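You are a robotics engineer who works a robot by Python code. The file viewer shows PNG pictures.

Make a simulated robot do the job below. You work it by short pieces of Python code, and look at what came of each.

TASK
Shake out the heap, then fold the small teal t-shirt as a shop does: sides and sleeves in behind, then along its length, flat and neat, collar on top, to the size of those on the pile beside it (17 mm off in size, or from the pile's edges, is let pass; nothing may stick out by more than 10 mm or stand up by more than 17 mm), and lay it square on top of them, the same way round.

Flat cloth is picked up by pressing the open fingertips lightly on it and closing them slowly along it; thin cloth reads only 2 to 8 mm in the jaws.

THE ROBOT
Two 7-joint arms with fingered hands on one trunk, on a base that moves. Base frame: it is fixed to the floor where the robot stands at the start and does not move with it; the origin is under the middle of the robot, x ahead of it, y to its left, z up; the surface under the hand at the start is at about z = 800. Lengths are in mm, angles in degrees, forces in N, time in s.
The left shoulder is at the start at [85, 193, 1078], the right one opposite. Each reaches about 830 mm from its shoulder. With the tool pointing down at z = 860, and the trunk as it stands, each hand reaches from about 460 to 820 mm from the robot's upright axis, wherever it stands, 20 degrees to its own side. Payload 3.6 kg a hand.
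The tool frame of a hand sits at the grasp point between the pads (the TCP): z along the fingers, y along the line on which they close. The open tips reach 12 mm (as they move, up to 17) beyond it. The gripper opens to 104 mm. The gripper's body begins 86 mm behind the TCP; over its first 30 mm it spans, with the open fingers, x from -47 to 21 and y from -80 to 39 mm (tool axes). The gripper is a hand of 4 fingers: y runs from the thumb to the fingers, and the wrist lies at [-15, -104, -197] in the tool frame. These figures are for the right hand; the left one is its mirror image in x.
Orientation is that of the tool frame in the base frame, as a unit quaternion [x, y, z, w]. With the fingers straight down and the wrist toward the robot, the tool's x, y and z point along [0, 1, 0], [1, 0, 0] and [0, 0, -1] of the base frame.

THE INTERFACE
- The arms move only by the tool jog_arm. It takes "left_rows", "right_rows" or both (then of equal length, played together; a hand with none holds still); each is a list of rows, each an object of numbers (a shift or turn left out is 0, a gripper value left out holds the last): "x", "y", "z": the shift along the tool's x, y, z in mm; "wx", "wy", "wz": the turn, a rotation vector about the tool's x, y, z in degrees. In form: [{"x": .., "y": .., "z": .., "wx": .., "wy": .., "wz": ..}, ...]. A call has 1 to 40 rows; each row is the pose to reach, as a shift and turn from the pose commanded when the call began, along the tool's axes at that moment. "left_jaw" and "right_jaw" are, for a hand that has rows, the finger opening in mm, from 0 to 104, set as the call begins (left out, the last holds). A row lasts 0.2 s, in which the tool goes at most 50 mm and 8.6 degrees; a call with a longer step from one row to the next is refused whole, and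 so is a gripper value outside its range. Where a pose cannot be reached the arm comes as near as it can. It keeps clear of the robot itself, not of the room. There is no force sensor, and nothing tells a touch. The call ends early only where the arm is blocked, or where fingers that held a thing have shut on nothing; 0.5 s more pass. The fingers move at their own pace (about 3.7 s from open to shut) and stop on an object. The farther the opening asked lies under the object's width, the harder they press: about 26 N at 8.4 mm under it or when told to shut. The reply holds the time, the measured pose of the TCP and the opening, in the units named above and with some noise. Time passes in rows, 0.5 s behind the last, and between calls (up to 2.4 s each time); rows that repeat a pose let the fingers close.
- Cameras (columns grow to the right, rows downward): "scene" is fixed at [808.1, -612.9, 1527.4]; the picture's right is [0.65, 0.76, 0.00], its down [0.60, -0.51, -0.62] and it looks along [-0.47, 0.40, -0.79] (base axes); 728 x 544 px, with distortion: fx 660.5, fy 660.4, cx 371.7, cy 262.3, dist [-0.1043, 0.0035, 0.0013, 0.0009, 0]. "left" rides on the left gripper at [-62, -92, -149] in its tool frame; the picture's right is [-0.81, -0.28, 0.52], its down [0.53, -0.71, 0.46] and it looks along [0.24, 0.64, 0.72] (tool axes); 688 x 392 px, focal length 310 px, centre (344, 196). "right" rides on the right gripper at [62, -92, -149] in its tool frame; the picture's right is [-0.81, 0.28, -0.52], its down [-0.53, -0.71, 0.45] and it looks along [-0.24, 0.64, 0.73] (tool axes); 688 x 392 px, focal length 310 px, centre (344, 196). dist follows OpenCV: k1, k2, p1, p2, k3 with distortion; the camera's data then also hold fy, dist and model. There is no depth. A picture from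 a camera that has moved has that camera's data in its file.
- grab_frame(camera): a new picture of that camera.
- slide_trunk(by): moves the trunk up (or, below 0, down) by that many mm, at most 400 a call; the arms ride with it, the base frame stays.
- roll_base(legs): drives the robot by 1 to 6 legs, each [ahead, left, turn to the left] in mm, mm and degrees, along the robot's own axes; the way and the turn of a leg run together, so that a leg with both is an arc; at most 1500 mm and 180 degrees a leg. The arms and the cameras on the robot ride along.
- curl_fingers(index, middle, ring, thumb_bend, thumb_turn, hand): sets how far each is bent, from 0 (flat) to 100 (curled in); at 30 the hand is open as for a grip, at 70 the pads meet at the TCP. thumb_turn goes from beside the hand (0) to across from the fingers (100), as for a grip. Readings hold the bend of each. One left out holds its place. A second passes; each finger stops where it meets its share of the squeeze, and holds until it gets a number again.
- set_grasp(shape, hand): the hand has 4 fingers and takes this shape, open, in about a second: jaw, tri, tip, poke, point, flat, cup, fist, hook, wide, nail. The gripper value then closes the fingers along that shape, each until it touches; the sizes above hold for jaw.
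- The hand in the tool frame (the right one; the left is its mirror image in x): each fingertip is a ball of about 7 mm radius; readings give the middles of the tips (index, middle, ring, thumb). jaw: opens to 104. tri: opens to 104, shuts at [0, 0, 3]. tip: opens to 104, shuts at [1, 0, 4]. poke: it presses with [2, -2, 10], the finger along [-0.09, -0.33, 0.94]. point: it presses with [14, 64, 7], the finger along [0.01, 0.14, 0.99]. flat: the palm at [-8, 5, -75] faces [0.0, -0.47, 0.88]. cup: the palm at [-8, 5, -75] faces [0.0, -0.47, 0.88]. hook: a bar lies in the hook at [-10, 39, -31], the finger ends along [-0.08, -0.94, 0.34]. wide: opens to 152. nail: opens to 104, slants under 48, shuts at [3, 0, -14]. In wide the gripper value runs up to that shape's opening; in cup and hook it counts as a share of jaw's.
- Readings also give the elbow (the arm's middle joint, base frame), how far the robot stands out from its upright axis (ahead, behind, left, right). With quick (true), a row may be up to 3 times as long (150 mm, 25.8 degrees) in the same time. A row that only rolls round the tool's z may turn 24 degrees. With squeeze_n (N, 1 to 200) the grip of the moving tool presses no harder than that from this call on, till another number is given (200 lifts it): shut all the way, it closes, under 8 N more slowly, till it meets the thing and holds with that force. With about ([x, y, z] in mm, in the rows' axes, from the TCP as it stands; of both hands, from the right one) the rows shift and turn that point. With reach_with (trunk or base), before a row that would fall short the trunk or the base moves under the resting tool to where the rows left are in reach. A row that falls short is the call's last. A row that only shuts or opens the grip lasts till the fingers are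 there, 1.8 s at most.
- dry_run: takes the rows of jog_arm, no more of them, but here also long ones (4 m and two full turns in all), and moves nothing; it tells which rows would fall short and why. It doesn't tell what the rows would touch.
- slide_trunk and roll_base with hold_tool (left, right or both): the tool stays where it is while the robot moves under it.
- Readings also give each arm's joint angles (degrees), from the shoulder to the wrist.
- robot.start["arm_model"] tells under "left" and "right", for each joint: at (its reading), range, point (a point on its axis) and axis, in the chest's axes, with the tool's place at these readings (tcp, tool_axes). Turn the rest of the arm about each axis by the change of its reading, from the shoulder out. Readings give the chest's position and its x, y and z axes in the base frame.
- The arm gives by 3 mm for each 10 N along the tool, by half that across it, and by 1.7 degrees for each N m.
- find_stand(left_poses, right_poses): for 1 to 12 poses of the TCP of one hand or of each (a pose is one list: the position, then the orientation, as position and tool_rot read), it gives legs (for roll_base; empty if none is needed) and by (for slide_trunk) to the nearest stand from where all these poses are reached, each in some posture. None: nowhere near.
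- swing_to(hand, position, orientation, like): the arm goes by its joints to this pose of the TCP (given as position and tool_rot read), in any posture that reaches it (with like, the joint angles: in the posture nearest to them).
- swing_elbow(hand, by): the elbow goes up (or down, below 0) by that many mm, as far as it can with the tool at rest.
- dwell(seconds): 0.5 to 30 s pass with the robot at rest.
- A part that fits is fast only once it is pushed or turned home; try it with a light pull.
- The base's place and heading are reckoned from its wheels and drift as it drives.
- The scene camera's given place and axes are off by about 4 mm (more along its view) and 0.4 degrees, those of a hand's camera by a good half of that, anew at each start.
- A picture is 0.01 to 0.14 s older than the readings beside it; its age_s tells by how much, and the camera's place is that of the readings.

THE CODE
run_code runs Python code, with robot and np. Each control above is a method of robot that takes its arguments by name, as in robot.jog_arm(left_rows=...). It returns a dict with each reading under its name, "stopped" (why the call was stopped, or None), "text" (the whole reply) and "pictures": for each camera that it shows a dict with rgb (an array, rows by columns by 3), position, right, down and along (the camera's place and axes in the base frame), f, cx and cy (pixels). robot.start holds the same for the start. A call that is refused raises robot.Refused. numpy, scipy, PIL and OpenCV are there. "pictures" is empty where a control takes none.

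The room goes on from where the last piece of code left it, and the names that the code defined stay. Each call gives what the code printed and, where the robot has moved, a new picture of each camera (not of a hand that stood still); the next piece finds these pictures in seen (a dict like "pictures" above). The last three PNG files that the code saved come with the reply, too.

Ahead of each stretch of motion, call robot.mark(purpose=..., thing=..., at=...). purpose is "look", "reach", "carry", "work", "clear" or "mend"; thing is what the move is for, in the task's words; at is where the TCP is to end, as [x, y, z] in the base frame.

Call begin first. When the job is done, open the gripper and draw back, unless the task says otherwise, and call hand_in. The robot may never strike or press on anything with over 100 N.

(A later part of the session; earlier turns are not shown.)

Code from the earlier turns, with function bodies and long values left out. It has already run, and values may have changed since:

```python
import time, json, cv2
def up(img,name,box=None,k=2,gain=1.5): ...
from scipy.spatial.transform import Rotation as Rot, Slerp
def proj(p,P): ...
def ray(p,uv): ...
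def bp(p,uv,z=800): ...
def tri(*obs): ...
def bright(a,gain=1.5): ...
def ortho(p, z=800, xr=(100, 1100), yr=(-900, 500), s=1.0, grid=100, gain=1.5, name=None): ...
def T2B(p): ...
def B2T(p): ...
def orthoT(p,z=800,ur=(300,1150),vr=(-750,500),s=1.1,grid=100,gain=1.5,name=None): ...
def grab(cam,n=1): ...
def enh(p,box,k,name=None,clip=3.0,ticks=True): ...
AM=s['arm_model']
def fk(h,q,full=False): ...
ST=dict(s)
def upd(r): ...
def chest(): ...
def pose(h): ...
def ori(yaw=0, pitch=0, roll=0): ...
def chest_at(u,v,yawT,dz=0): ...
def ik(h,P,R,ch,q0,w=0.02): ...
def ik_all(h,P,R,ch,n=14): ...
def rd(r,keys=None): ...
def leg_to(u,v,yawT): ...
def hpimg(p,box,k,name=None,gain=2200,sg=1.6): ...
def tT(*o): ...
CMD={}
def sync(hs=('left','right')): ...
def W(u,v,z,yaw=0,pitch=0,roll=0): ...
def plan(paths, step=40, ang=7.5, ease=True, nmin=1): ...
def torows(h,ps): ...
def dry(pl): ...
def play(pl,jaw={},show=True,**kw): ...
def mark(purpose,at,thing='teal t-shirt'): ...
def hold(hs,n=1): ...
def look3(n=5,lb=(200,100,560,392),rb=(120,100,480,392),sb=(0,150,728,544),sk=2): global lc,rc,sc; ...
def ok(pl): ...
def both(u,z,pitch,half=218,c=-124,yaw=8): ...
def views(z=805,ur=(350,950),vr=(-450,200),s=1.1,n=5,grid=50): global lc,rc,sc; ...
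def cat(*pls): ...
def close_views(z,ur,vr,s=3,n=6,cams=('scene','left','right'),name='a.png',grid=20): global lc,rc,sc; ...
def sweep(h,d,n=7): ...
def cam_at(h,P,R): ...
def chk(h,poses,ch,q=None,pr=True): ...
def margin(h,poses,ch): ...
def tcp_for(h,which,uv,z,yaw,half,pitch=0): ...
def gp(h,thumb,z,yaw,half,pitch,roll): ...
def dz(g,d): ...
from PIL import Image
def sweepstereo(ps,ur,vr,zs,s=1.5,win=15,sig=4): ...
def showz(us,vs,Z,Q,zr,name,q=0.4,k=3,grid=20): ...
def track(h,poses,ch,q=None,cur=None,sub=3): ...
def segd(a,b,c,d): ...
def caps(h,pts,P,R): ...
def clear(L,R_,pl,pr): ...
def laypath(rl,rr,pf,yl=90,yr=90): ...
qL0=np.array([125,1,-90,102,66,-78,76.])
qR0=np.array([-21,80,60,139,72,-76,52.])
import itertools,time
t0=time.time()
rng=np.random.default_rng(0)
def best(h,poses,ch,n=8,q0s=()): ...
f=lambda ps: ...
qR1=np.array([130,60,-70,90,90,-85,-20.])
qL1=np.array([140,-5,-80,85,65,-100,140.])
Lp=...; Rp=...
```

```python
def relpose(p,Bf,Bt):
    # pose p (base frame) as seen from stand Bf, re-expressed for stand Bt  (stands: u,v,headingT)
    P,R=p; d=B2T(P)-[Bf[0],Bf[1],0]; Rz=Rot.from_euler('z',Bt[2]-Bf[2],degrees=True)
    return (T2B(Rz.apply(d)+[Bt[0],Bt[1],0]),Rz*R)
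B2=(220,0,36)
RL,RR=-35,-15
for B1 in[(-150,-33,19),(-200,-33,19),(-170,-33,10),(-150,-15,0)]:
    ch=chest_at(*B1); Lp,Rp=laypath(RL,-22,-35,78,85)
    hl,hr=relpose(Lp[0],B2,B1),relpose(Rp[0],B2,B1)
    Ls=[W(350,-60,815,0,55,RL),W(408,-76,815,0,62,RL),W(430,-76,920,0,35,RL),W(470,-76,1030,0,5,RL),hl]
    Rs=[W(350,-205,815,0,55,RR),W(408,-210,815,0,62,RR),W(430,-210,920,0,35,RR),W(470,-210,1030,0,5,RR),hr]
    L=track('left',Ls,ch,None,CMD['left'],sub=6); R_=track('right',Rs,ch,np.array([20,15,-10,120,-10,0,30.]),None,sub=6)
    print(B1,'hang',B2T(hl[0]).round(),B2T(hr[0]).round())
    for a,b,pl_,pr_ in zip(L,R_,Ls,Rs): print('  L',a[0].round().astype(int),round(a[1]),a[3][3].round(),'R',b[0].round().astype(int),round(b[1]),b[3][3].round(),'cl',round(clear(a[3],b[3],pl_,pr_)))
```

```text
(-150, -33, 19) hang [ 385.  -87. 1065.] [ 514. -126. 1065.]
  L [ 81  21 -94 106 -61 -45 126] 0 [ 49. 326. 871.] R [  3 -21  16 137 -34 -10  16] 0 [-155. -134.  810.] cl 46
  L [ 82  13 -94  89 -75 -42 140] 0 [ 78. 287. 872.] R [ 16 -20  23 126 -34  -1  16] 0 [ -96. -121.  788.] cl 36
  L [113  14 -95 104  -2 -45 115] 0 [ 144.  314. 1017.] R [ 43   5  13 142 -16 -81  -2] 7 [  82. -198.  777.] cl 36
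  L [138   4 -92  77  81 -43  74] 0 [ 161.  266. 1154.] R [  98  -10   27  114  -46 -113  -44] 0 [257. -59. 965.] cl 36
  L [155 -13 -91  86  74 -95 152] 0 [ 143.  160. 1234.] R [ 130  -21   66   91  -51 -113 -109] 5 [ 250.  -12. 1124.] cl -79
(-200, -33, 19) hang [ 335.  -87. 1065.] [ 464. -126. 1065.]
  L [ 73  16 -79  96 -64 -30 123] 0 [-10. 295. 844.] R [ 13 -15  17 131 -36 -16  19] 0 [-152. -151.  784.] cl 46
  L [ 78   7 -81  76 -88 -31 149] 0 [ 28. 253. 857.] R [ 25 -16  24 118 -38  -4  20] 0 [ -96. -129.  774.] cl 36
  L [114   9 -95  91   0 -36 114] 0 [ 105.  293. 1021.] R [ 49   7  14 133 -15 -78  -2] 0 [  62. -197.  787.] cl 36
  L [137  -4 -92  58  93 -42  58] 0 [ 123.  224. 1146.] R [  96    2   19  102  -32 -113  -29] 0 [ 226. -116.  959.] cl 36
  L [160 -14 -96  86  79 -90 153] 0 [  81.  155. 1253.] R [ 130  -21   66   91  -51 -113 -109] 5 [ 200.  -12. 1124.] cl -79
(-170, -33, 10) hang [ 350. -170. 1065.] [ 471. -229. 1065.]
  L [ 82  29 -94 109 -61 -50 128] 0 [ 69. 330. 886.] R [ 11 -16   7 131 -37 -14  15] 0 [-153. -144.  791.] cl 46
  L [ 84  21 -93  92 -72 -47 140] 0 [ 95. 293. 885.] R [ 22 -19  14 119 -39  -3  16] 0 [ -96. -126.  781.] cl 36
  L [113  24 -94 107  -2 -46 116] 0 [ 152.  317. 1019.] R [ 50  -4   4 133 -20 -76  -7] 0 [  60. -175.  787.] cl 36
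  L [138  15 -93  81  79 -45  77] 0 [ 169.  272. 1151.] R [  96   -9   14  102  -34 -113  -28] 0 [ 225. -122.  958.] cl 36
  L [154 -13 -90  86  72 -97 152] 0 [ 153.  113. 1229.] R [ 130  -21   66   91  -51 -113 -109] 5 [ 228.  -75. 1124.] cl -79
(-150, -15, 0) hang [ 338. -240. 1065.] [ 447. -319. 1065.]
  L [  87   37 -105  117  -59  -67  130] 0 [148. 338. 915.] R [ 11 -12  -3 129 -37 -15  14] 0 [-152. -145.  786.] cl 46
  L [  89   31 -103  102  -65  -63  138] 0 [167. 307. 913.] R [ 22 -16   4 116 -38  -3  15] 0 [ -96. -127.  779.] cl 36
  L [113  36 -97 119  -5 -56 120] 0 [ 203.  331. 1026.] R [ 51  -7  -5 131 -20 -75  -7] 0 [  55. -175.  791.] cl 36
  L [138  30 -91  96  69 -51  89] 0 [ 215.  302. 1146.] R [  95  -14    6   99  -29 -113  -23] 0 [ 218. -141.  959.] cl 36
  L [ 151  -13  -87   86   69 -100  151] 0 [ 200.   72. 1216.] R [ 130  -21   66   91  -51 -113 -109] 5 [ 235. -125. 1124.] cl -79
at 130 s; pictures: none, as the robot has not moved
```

```python
for B1 in[(-200,-33,19),(-170,-20,5)]:
  ch=chest_at(*B1); Lp,Rp=laypath(RL,-22,-35,78,85); hr=relpose(Rp[0],B2,B1)
  for RR in(0,-15):
    Rs=[W(408,-210,815,0,62,RR),W(430,-210,920,0,35,RR),W(470,-210,1030,0,5,RR),hr]
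    for q0 in[[40,30,-20,120,-40,0,50],[60,40,-50,120,-60,-20,70],[80,45,-80,120,-70,-50,100],[100,55,-100,115,-70,-60,110]]:
        R_=track('right',Rs,ch,np.array(q0,float),None,sub=6)
        print(B1,RR,[ (b[0].round().astype(int).tolist(),round(b[1])) for b in (R_[0],R_[2],R_[3])],'elb',R_[0][3][3].round(),'minv',min(b[3][3][1] for b in R_).round())
```

```text
(-200, -33, 19) 0 [([17, 6, 17, 119, -43, -8, 53], 0), ([92, 46, -12, 101, 38, -110, 27], 0), ([103, 42, -18, 93, 63, -104, -31], 0)] elb [-100. -252.  775.] minv -394.0
(-200, -33, 19) 0 [([13, 41, -5, 119, -70, -42, 102], 0), ([97, 55, -23, 101, 47, -103, 35], 0), ([107, 48, -27, 93, 70, -97, -28], 0)] elb [ -42. -402.  847.] minv -464.0
(-200, -33, 19) 0 [([64, 74, -80, 119, -57, -82, 124], 0), ([114, 67, -51, 101, 60, -91, 44], 0), ([119, 57, -50, 93, 81, -85, -25], 0)] elb [ 101. -446.  982.] minv -472.0
(-200, -33, 19) 0 [([85, 74, -104, 119, -54, -87, 127], 0), ([130, 70, -72, 101, 65, -85, 47], 0), ([132, 61, -68, 93, 88, -77, -24], 0)] elb [ 122. -439. 1000.] minv -471.0
(-200, -33, 19) -15 [([19, 6, 8, 118, -76, -27, 71], 0), ([100, 48, -27, 102, 32, -113, 26], 0), ([105, 45, -22, 93, 66, -101, -29], 0)] elb [ -90. -243.  772.] minv -335.0
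(-200, -33, 19) -15 [([22, 39, -16, 118, -68, -61, 87], 0), ([100, 48, -27, 102, 32, -113, 26], 0), ([105, 45, -22, 93, 66, -101, -29], 0)] elb [ -15. -379.  831.] minv -393.0
(-200, -33, 19) -15 [([50, 63, -59, 118, -56, -89, 102], 0), ([106, 54, -39, 102, 40, -108, 33], 0), ([109, 51, -33, 93, 73, -94, -27], 0)] elb [  90. -423.  924.] minv -440.0
(-200, -33, 19) -15 [([82, 66, -98, 118, -47, -101, 111], 0), ([127, 62, -69, 102, 53, -98, 43], 0), ([127, 60, -61, 93, 86, -80, -24], 0)] elb [ 143. -412.  972.] minv -443.0
(-170, -20, 5) 0 [([21, 8, 2, 117, -45, -9, 52], 0), ([98, 27, -18, 98, 31, -111, 23], 0), ([102, 39, -14, 93, 59, -107, -33], 0)] elb [ -99. -258.  771.] minv -377.0
(-170, -20, 5) 0 [([31, 44, -29, 117, -68, -45, 100], 0), ([105, 40, -35, 98, 46, -102, 35], 0), ([108, 49, -30, 93, 71, -96, -27], 0)] elb [ -34. -413.  842.] minv -449.0
(-170, -20, 5) 0 [([66, 61, -77, 117, -60, -71, 115], 0), ([121, 50, -60, 98, 60, -90, 45], 0), ([122, 59, -54, 93, 83, -83, -25], 0)] elb [  57. -457.  932.] minv -475.0
(-170, -20, 5) 0 [([86, 61, -100, 117, -56, -80, 120], 0), ([135, 53, -80, 98, 67, -81, 50], 0), ([136, 62, -74, 93, 90, -75, -24], 0)] elb [  92. -455.  965.] minv -478.0
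(-170, -20, 5) -15 [([24, 6, -7, 116, -77, -26, 69], 0), ([96, -8, 8, 98, -28, -113, -22], 0), ([130, -21, 66, 91, -51, -113, -109], 5)] elb [ -90. -243.  768.] minv -298.0
(-170, -20, 5) -15 [([34, 35, -33, 116, -69, -57, 83], 0), ([105, 31, -34, 98, 28, -113, 25], 0), ([104, 43, -20, 93, 64, -102, -30], 0)] elb [ -25. -370.  813.] minv -395.0
(-170, -20, 5) -15 [([64, 52, -73, 116, -57, -84, 97], 0), ([114, 39, -50, 98, 41, -106, 35], 0), ([112, 53, -38, 93, 76, -91, -26], 0)] elb [  70. -425.  896.] minv -435.0
(-170, -20, 5) -15 [([83, 53, -96, 116, -51, -94, 104], 0), ([126, 45, -68, 98, 52, -98, 43], 0), ([125, 60, -58, 93, 85, -81, -24], 0)] elb [ 112. -425.  937.] minv -449.0
at 130 s; pictures: none, as the robot has not moved
```

```python
pl=plan({'left':[W(364,-30,876,-10,-4,-14),W(368,-8,878,-8,4,-22),W(372,-4,876,-6,10,-27),W(378,-4,872,-4,17,-31),W(384,-6,870,-2,24,-34),W(390,-12,870,0,30,-35)],
         'right':[W(398,-182,874,13,-10,4),W(424,-154,858,15,-10,2),W(420,-153,839,15,-10,0),W(394,-153,835,15,-10,0),W(368,-153,835,15,-10,0),W(364,-160,868,15,-10,0)]},step=22)
if ok(pl):
    mark('work',pl['right'][-1][0])
    r=play(pl)
    sc=grab('scene',6); lc=grab('left',5); rc=grab('right',5)
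    enh(sc,(220,200,460,400),5,'a.png',clip=2.0)
    Image.fromarray(np.hstack([enh(lc,(250,0,688,392),2,clip=2),enh(rc,(80,0,440,392),2,clip=2)])).save('b.png')
```

```text
dry 11 rows: every row is in reach
t 132.7 stopped None
left T [389.5 -12.1 870.8] ypr [  0.  30. -35.] open 31.5 q [ 91.  30. -83. 125.  -1. -48.  96.] elb [108. 379. 930.]
right T [ 363.2 -160.1  867.9] ypr [15.1 -9.8  0.2] open 30.1 q [-21.  95.  54. 142.  67. -74.  64.] elb [ 200. -464. 1095.]
base T [-94.  -32.9] 19.0 chest [ -29.  -13. 1090.] [0.8294, -0.0488, -0.5566]
NOTE ["left joints allow a turn about the tool's z of: [320.0, -110.0]", "right joints allow a turn about the tool's z of: [110.0, -230.0]"]
at 133 s; pictures: scene, right, left, a.png, b.png
```

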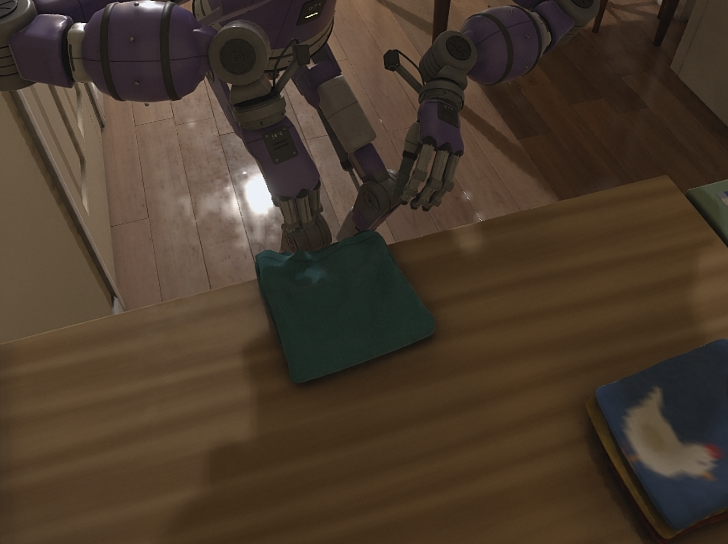

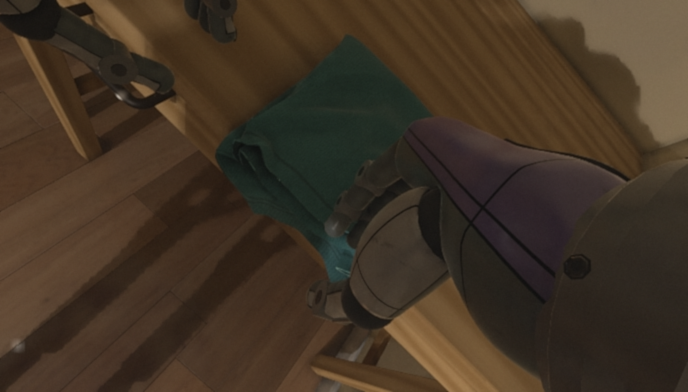

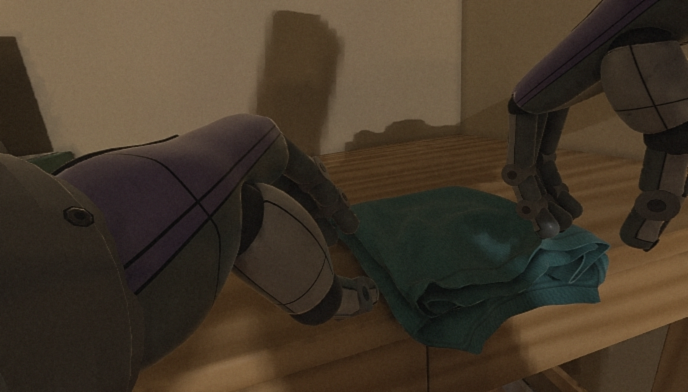

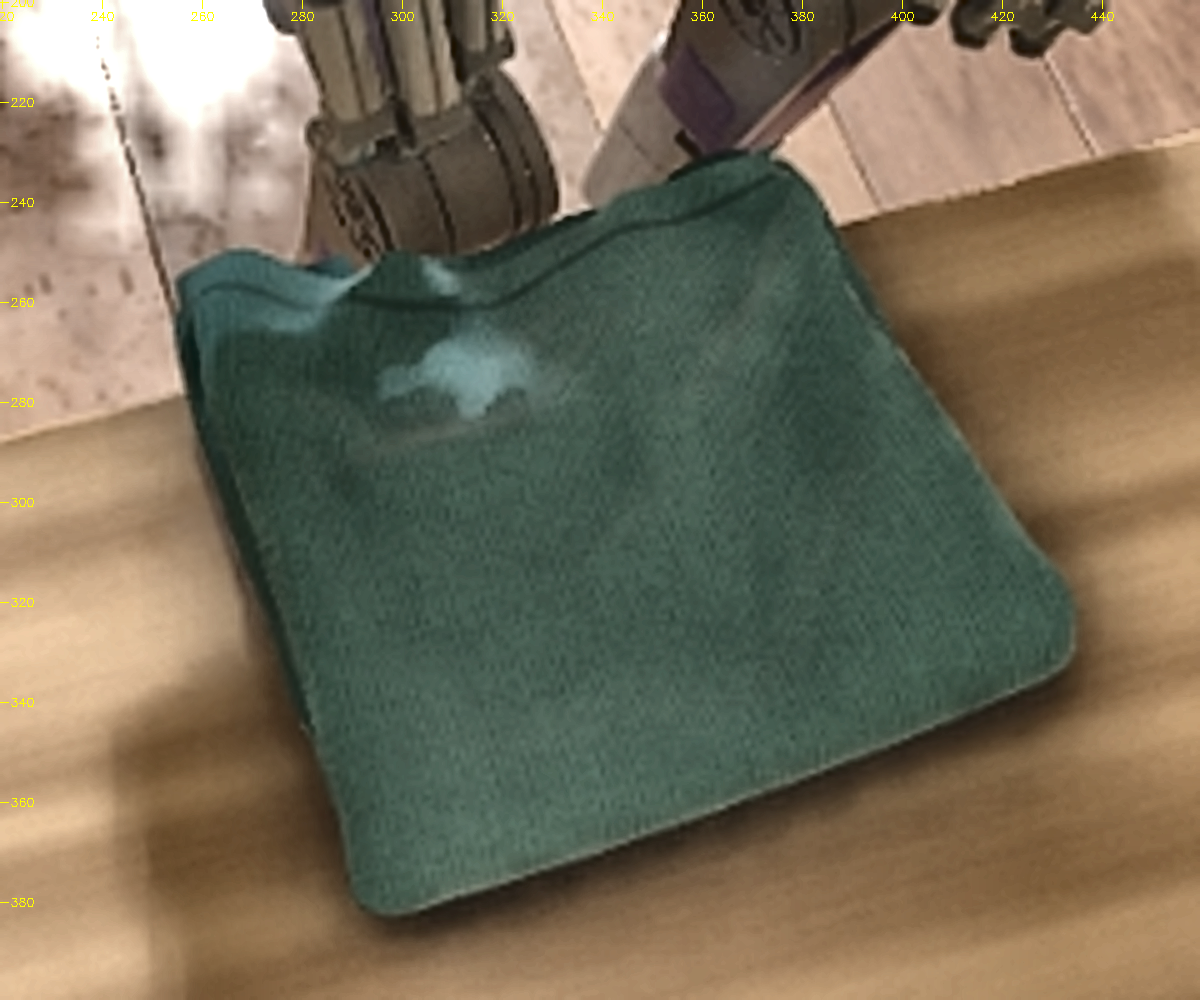

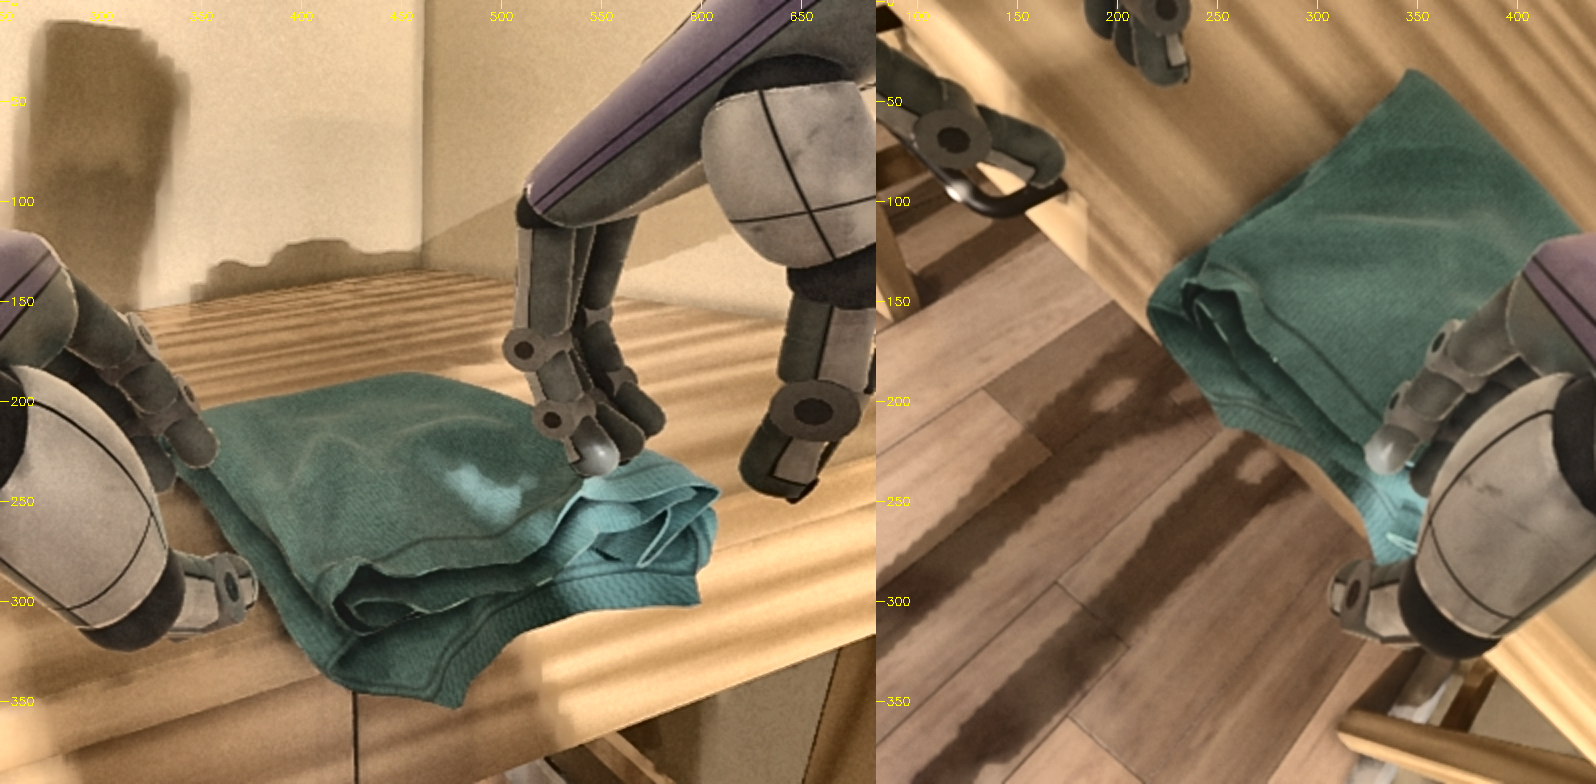

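```python
orthoT(sc,z=0,ur=(-1300,500),vr=(-900,900),s=0.5,grid=200,gain=2.3,name='a.png')
print('neckL',tT((lc,(477,353)),(rc,(254,214))))
print('shL',tT((lc,(412,337)),(rc,(215,155))))
print('hemL top',tT((lc,(428,284)),(rc,(247,131))))
print('hemL inner',tT((lc,(418,300)),(rc,(233,143))))
B1=(-175,-33,19); ch=chest_at(*B1)
tgt=W(335,-205,812,0,58,-12)
q1,e,er,pts=ik('right',*tgt,ch,np.array([75,66,-88,125,-55,-88,110.])); print(q1.round(),e,er,pts[3].round())
q0=np.array(ST['right_joint angles'])
for k in np.linspace(0,1,9):
    q=q0+(q1-q0)*k; p,r_,pts=fk('right',q,True); c,A=ch
    print(round(k,2),B2T(A@p+c).round(),'z axis',B2T((A@r_)[:,2]).round(2),'elb',B2T(pts@A.T+c)[3].round(),'wr',B2T(pts@A.T+c)[6].round())
```

```text
neckL (array([ 382.5, -101.4,  769.2]), array([1.5, 1.5]))
shL (array([382.4, -50.2, 801.4]), array([1.7, 1.7]))
hemL top (array([391.2, -63.1, 837.7]), array([3.5, 3.5]))
hemL inner (array([388. , -57.8, 825.1]), array([1.1, 1.1]))
[  65.   69.  -93.  134.  -58. -107.  106.] 0.002403503789250606 0.00028779698823804825 [ 130. -435.  961.]
0.0 [ 286. -161.  867.] z axis [-0.17 -0.04 -0.99] elb [ 122. -466. 1095.] wr [ 247. -188. 1031.]
0.12 [ 313. -215.  841.] z axis [-0.07 -0.14 -0.99] elb [ 108. -473. 1083.] wr [ 255. -214. 1000.]
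0.25 [ 330. -260.  819.] z axis [ 0.02 -0.24 -0.97] elb [  97. -478. 1065.] wr [ 255. -235.  969.]
0.38 [ 340. -290.  801.] z axis [ 0.11 -0.32 -0.94] elb [  90. -480. 1045.] wr [ 250. -246.  938.]
0.5 [ 345. -304.  788.] z axis [ 0.22 -0.38 -0.9 ] elb [  88. -477. 1023.] wr [ 241. -247.  908.]
0.62 [ 349. -299.  781.] z axis [ 0.35 -0.42 -0.84] elb [  91. -471. 1002.] wr [ 227. -238.  882.]
0.75 [ 350. -279.  782.] z axis [ 0.51 -0.41 -0.76] elb [ 100. -461.  983.] wr [ 210. -222.  860.]
0.88 [ 347. -245.  793.] z axis [ 0.68 -0.34 -0.65] elb [ 113. -449.  969.] wr [ 190. -204.  844.]
1.0 [ 335. -205.  812.] z axis [ 0.83 -0.21 -0.52] elb [ 130. -435.  961.] wr [ 167. -188.  833.]
at 133 s; pictures: a.png
```

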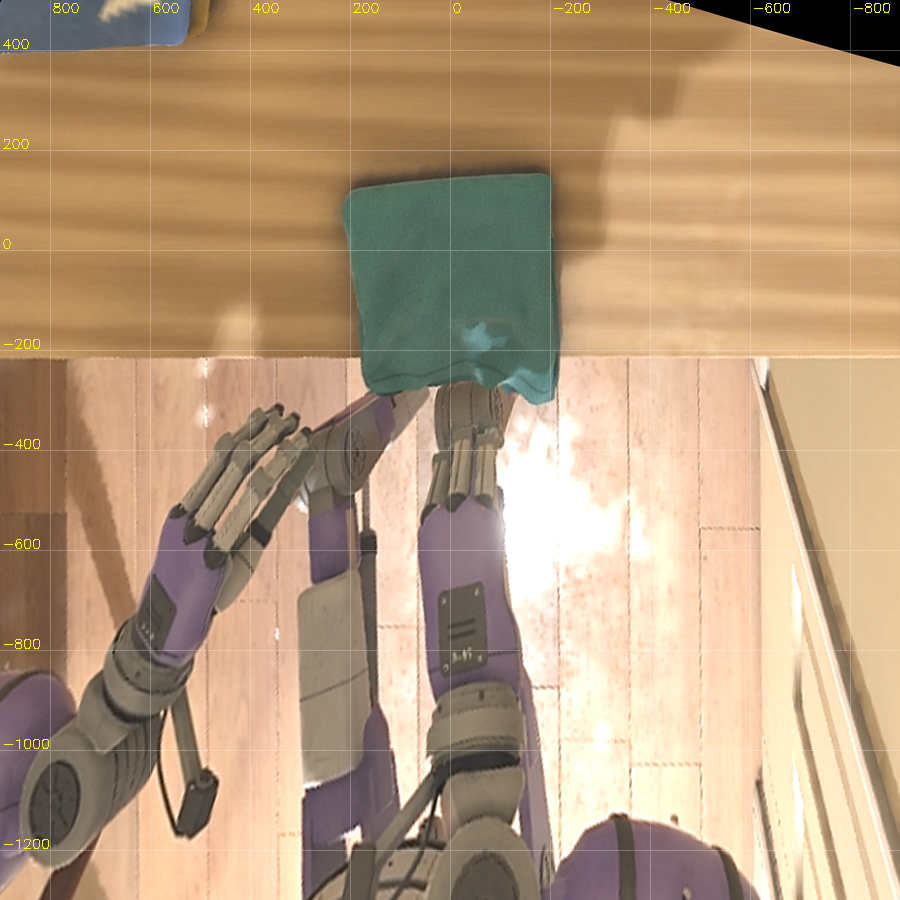

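```python
tgt=W(325,-205,812,0,58,-12)
mark('reach',tgt[0])
r=robot.roll_base(legs=[leg_to(*B1)]); upd(r); sync(); rd(r)
q1,e,er,pts=ik('right',*tgt,chest_at(*B1),np.array([75,66,-88,125,-55,-88,110.]))
try:
    r=robot.swing_to(hand='right',position=[float(x) for x in tgt[0]],orientation=[float(x) for x in tgt[1].as_quat()],like=[float(x) for x in q1]); upd(r); sync(); rd(r)
except robot.Refused as ex: print('refused',ex)
sc=grab('scene',4); lc=grab('left',4); rc=grab('right',4)
Image.fromarray(np.vstack([enh(lc,(0,0,688,392),2,clip=2),enh(rc,(0,0,688,392),2,clip=2)])).save('b.png')
```

```text
t 134.1 stopped None
left T [306.7 -10.9 870.7] ypr [  0.1  30.  -35.1] open 31.5 q [ 91.  30. -83. 125.  -1. -48.  96.] elb [ 25. 379. 930.]
right T [ 280.8 -159.1  868.3] ypr [15.2 -9.8  0.2] open 30.1 q [-21.  96.  54. 142.  67. -74.  65.] elb [ 119. -464. 1095.]
base T [-177.5  -33.5] 19.5 chest [-112.  -14. 1090.] [0.8297, -0.0469, -0.5562]
t 138.3 stopped None
left T [306.7 -10.9 870.6] ypr [  0.1  30.  -35.1] open 31.5 q [ 92.  30. -83. 125.  -1. -48.  96.] elb [ 25. 379. 930.]
right T [ 324.9 -204.7  812.6] ypr [ -0.3  58.  -11.7] open 30.1 q [  60.   70.  -88.  135.  -59. -107.  105.] elb [ 117. -437.  957.]
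base T [-177.9  -33.5] 19.5 chest [-112.  -14. 1089.] [0.8292, -0.0468, -0.5569]
at 138 s; pictures: scene, right, left, b.png
```

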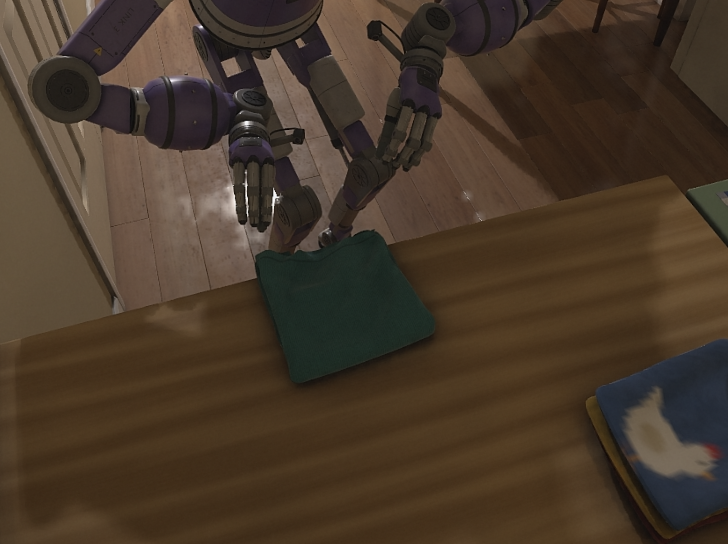

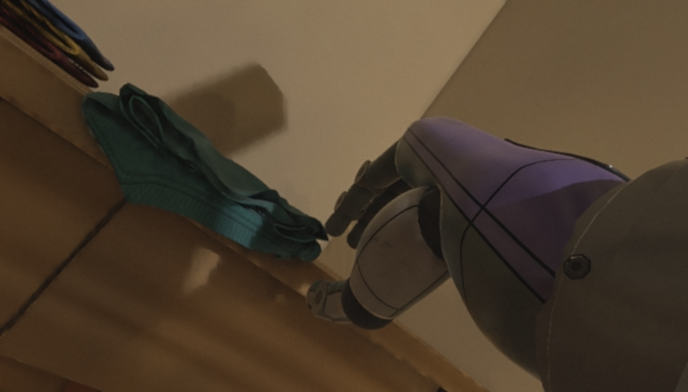

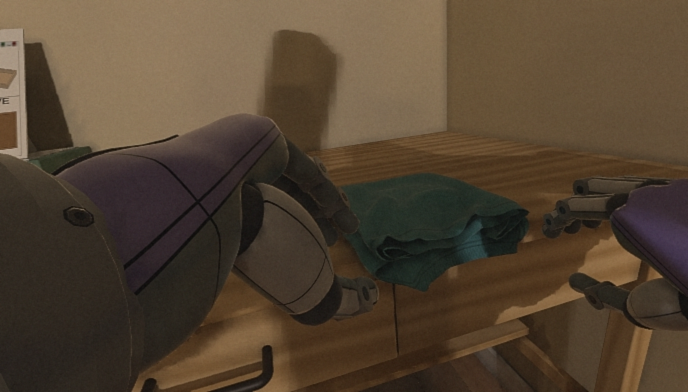

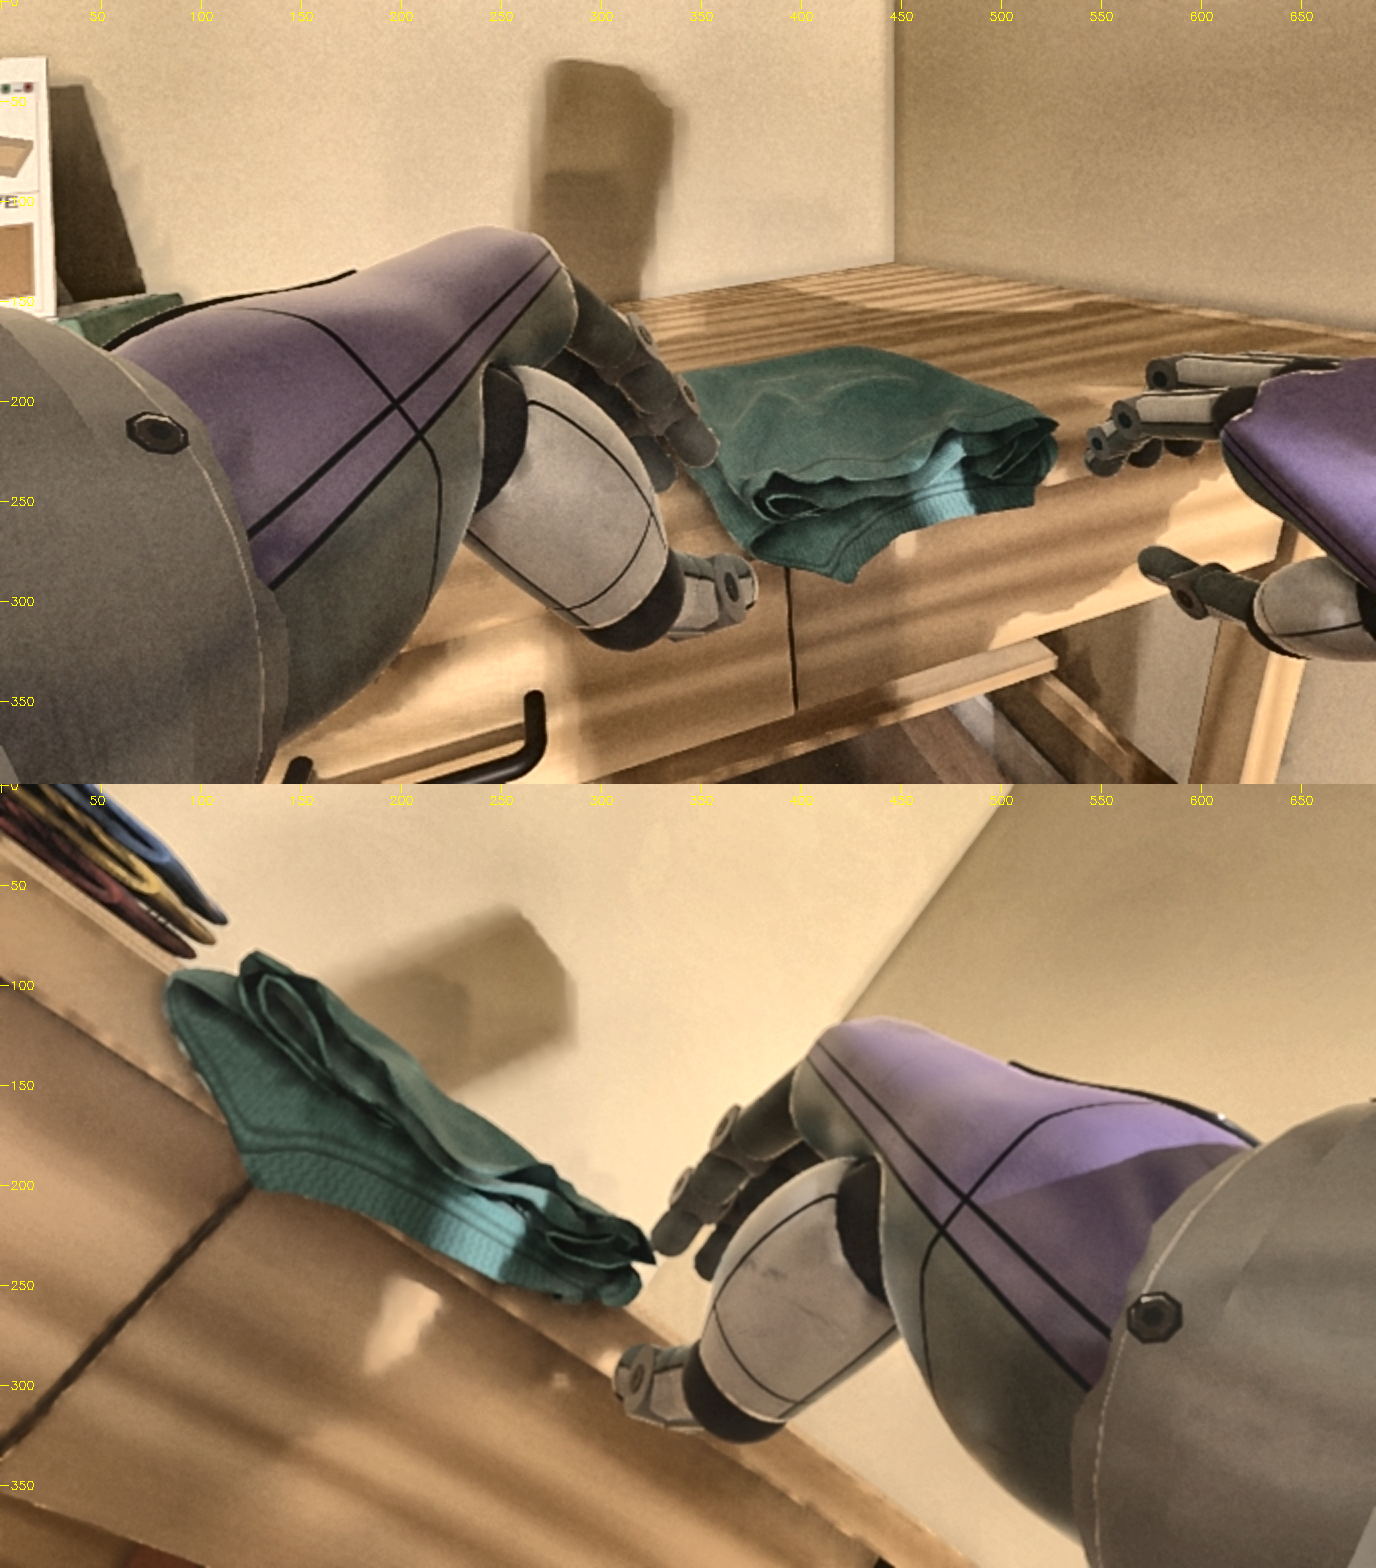

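```python
lc=grab('left',8); rc=grab('right',8)
print('shL',tT((lc,(375,278)),(rc,(82,103))))
print('neckL',tT((lc,(425,290)),(rc,(124,200))))
print('neckR',tT((lc,(516,251)),(rc,(279,258))))
print('hemR',tT((lc,(528,212)),(rc,(327,238))))
print('shR',tT((lc,(527,228)),(rc,(319,252))))
print('hemL',tT((lc,(383,238)),(rc,(128,84))))
def overlay(p,box,k,lines,name=None,clip=2):
    im=enh(p,box,k,clip=clip).copy()
    for pts,col in lines:
        uv=proj(p,np.array([T2B(x) for x in pts])); q=((uv-[box[0],box[1]]+.5)*k)
        for a in q: cv2.circle(im,(int(a[0]),int(a[1])),2,col,-1)
    if name: Image.fromarray(im).save(name)
    return im
E=[([(413,v,800.7) for v in range(-500,200,20)],(255,0,0)),([(413,v,780) for v in range(-500,200,20)],(0,0,255))]
overlay(lc,(340,150,688,392),4,E,'a.png'); overlay(rc,(0,40,400,380),3,E,'b.png');
```

```text
shL (array([383. , -51.4, 795.4]), array([1.5, 1.5]))
neckL (array([ 383. , -100.1,  766.3]), array([3.8, 3.8]))
neckR (array([ 377. , -197.6,  789.8]), array([3.9, 3.9]))
hemR (array([ 393.2, -225.5,  821.9]), array([2.6, 2.6]))
shR (array([ 387.7, -222.7,  807.8]), array([0.5, 0.5]))
hemL (array([393. , -61.5, 823.8]), array([7.5, 7.5]))
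at 138 s; pictures: a.png, b.png
```

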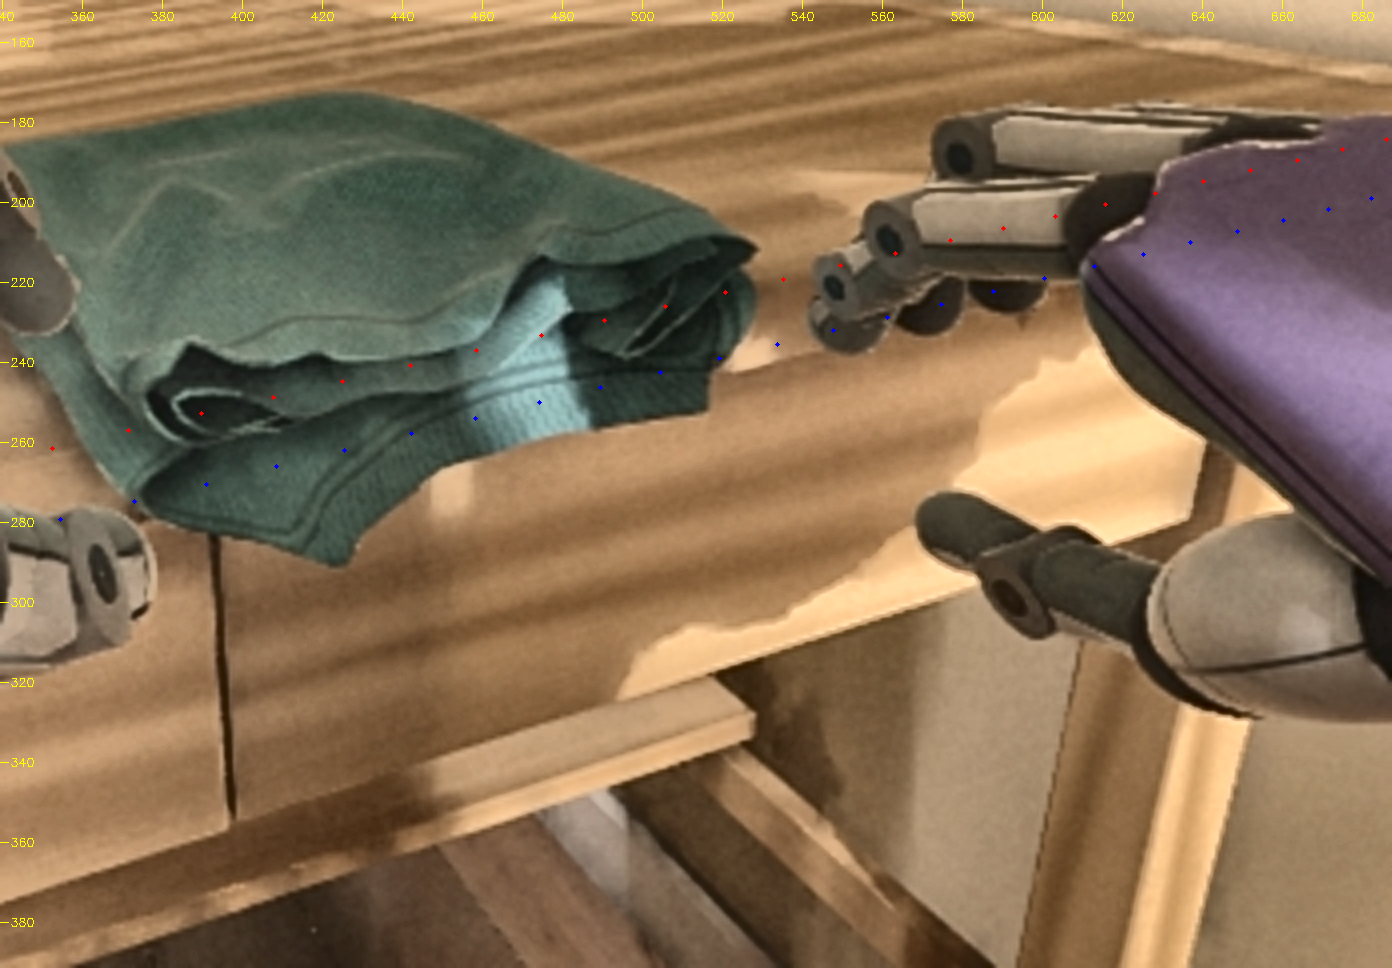

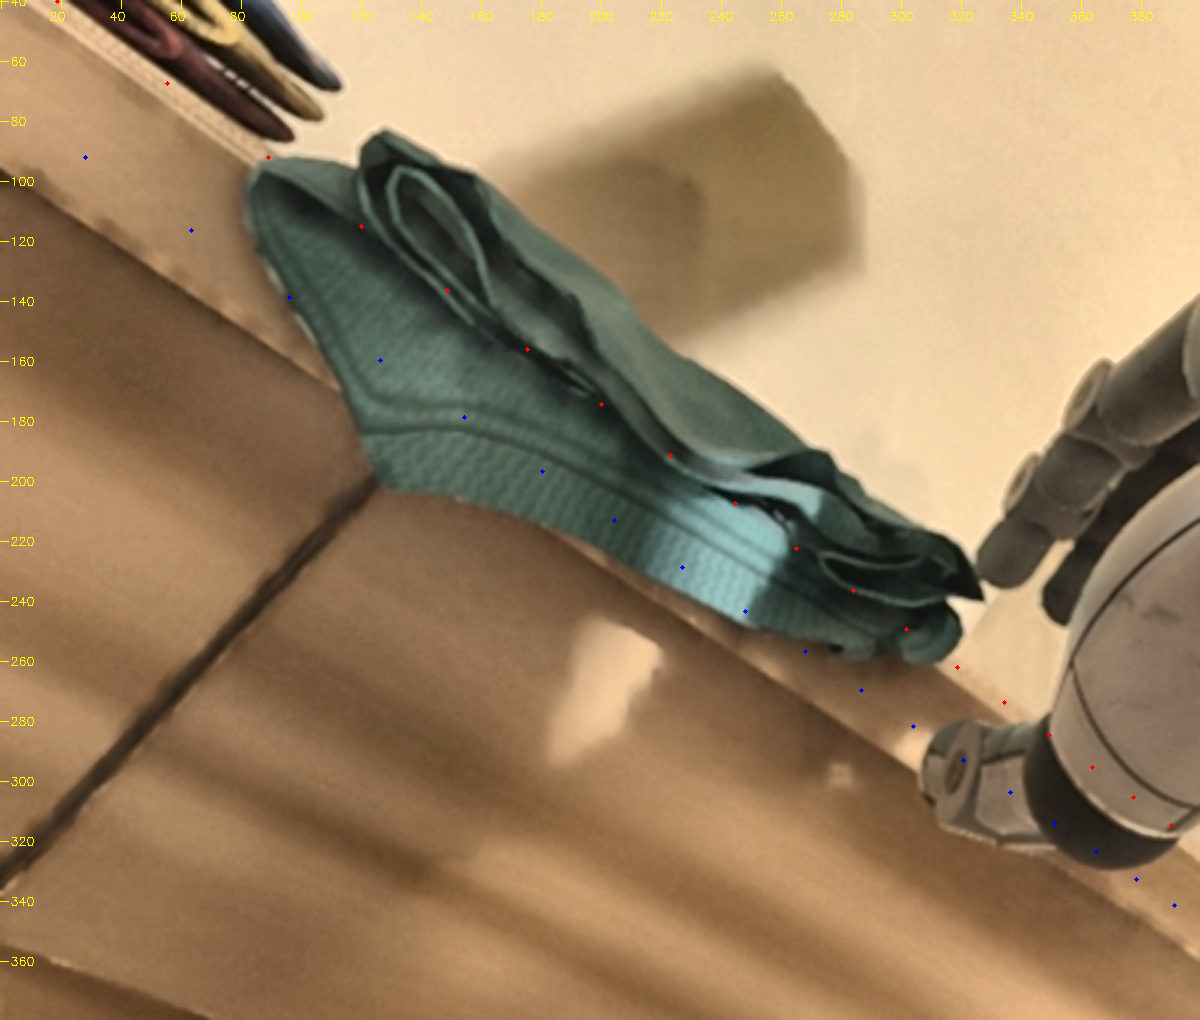

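```python
RL,RR=-35,-12
def by_thumb(th,o,p,roll,yaw=0):
    d=B2T(ori(yaw,p,roll).apply([0,-(o/2+7.3),2.7])); t=np.array(th)-d
    return W(t[0],t[1],t[2],yaw,p,roll)
pl=plan({'left':[W(345,-38,832,0,48,RL),by_thumb((366,-62,765),80,62,RL),by_thumb((398,-72,767),80,62,RL)],
         'right':[W(348,-206,815,0,60,RR),by_thumb((368,-207,775),80,63,RR),by_thumb((399,-207,775),80,63,RR)]},step=16,ang=5)
if ok(pl):
    mark('reach',pl['right'][-1][0])
    r=play(pl,jaw={'left':80,'right':80})
    for h in('left','right'):
        P,R=pose(h); print(h,[B2T(P+R.apply(t)).round().tolist() for t in ST[h+'_fingertips']])
    sc=grab('scene',4); lc=grab('left',5); rc=grab('right',5)
    Image.fromarray(np.vstack([enh(lc,(0,0,688,392),2,clip=2),enh(rc,(0,0,688,392),2,clip=2)])).save('b.png'); enh(sc,(220,180,460,400),4,'a.png',clip=2.0)
```

```text
dry 11 rows: every row is in reach
t 140.9 stopped None
left T [417.9 -70.8 809.6] ypr [ -0.4  62.1 -34.5] open 80.2 q [  68.    6.  -69.   78. -102.  -22.  150.] elb [ 15. 240. 827.]
right T [ 418.3 -206.7  817.5] ypr [  0.5  63.  -12.3] open 80.3 q [ 66.  67. -81. 120. -54. -95. 110.] elb [ 135. -425.  957.]
base T [-177.9  -33.5] 19.5 chest [-112.  -14. 1090.] [0.8295, -0.0468, -0.5566]
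NOTE ["left joints allow a turn about the tool's z of: [170.0, -80.0]", "right joints allow a turn about the tool's z of: [210.0, -90.0]"]
left [[439.0, -78.0, 852.0], [449.0, -64.0, 847.0], [455.0, -48.0, 844.0], [397.0, -72.0, 766.0]]
right [[443.0, -201.0, 857.0], [441.0, -218.0, 858.0], [434.0, -233.0, 861.0], [399.0, -208.0, 773.0]]
at 141 s; pictures: scene, right, left, b.png, a.png
```

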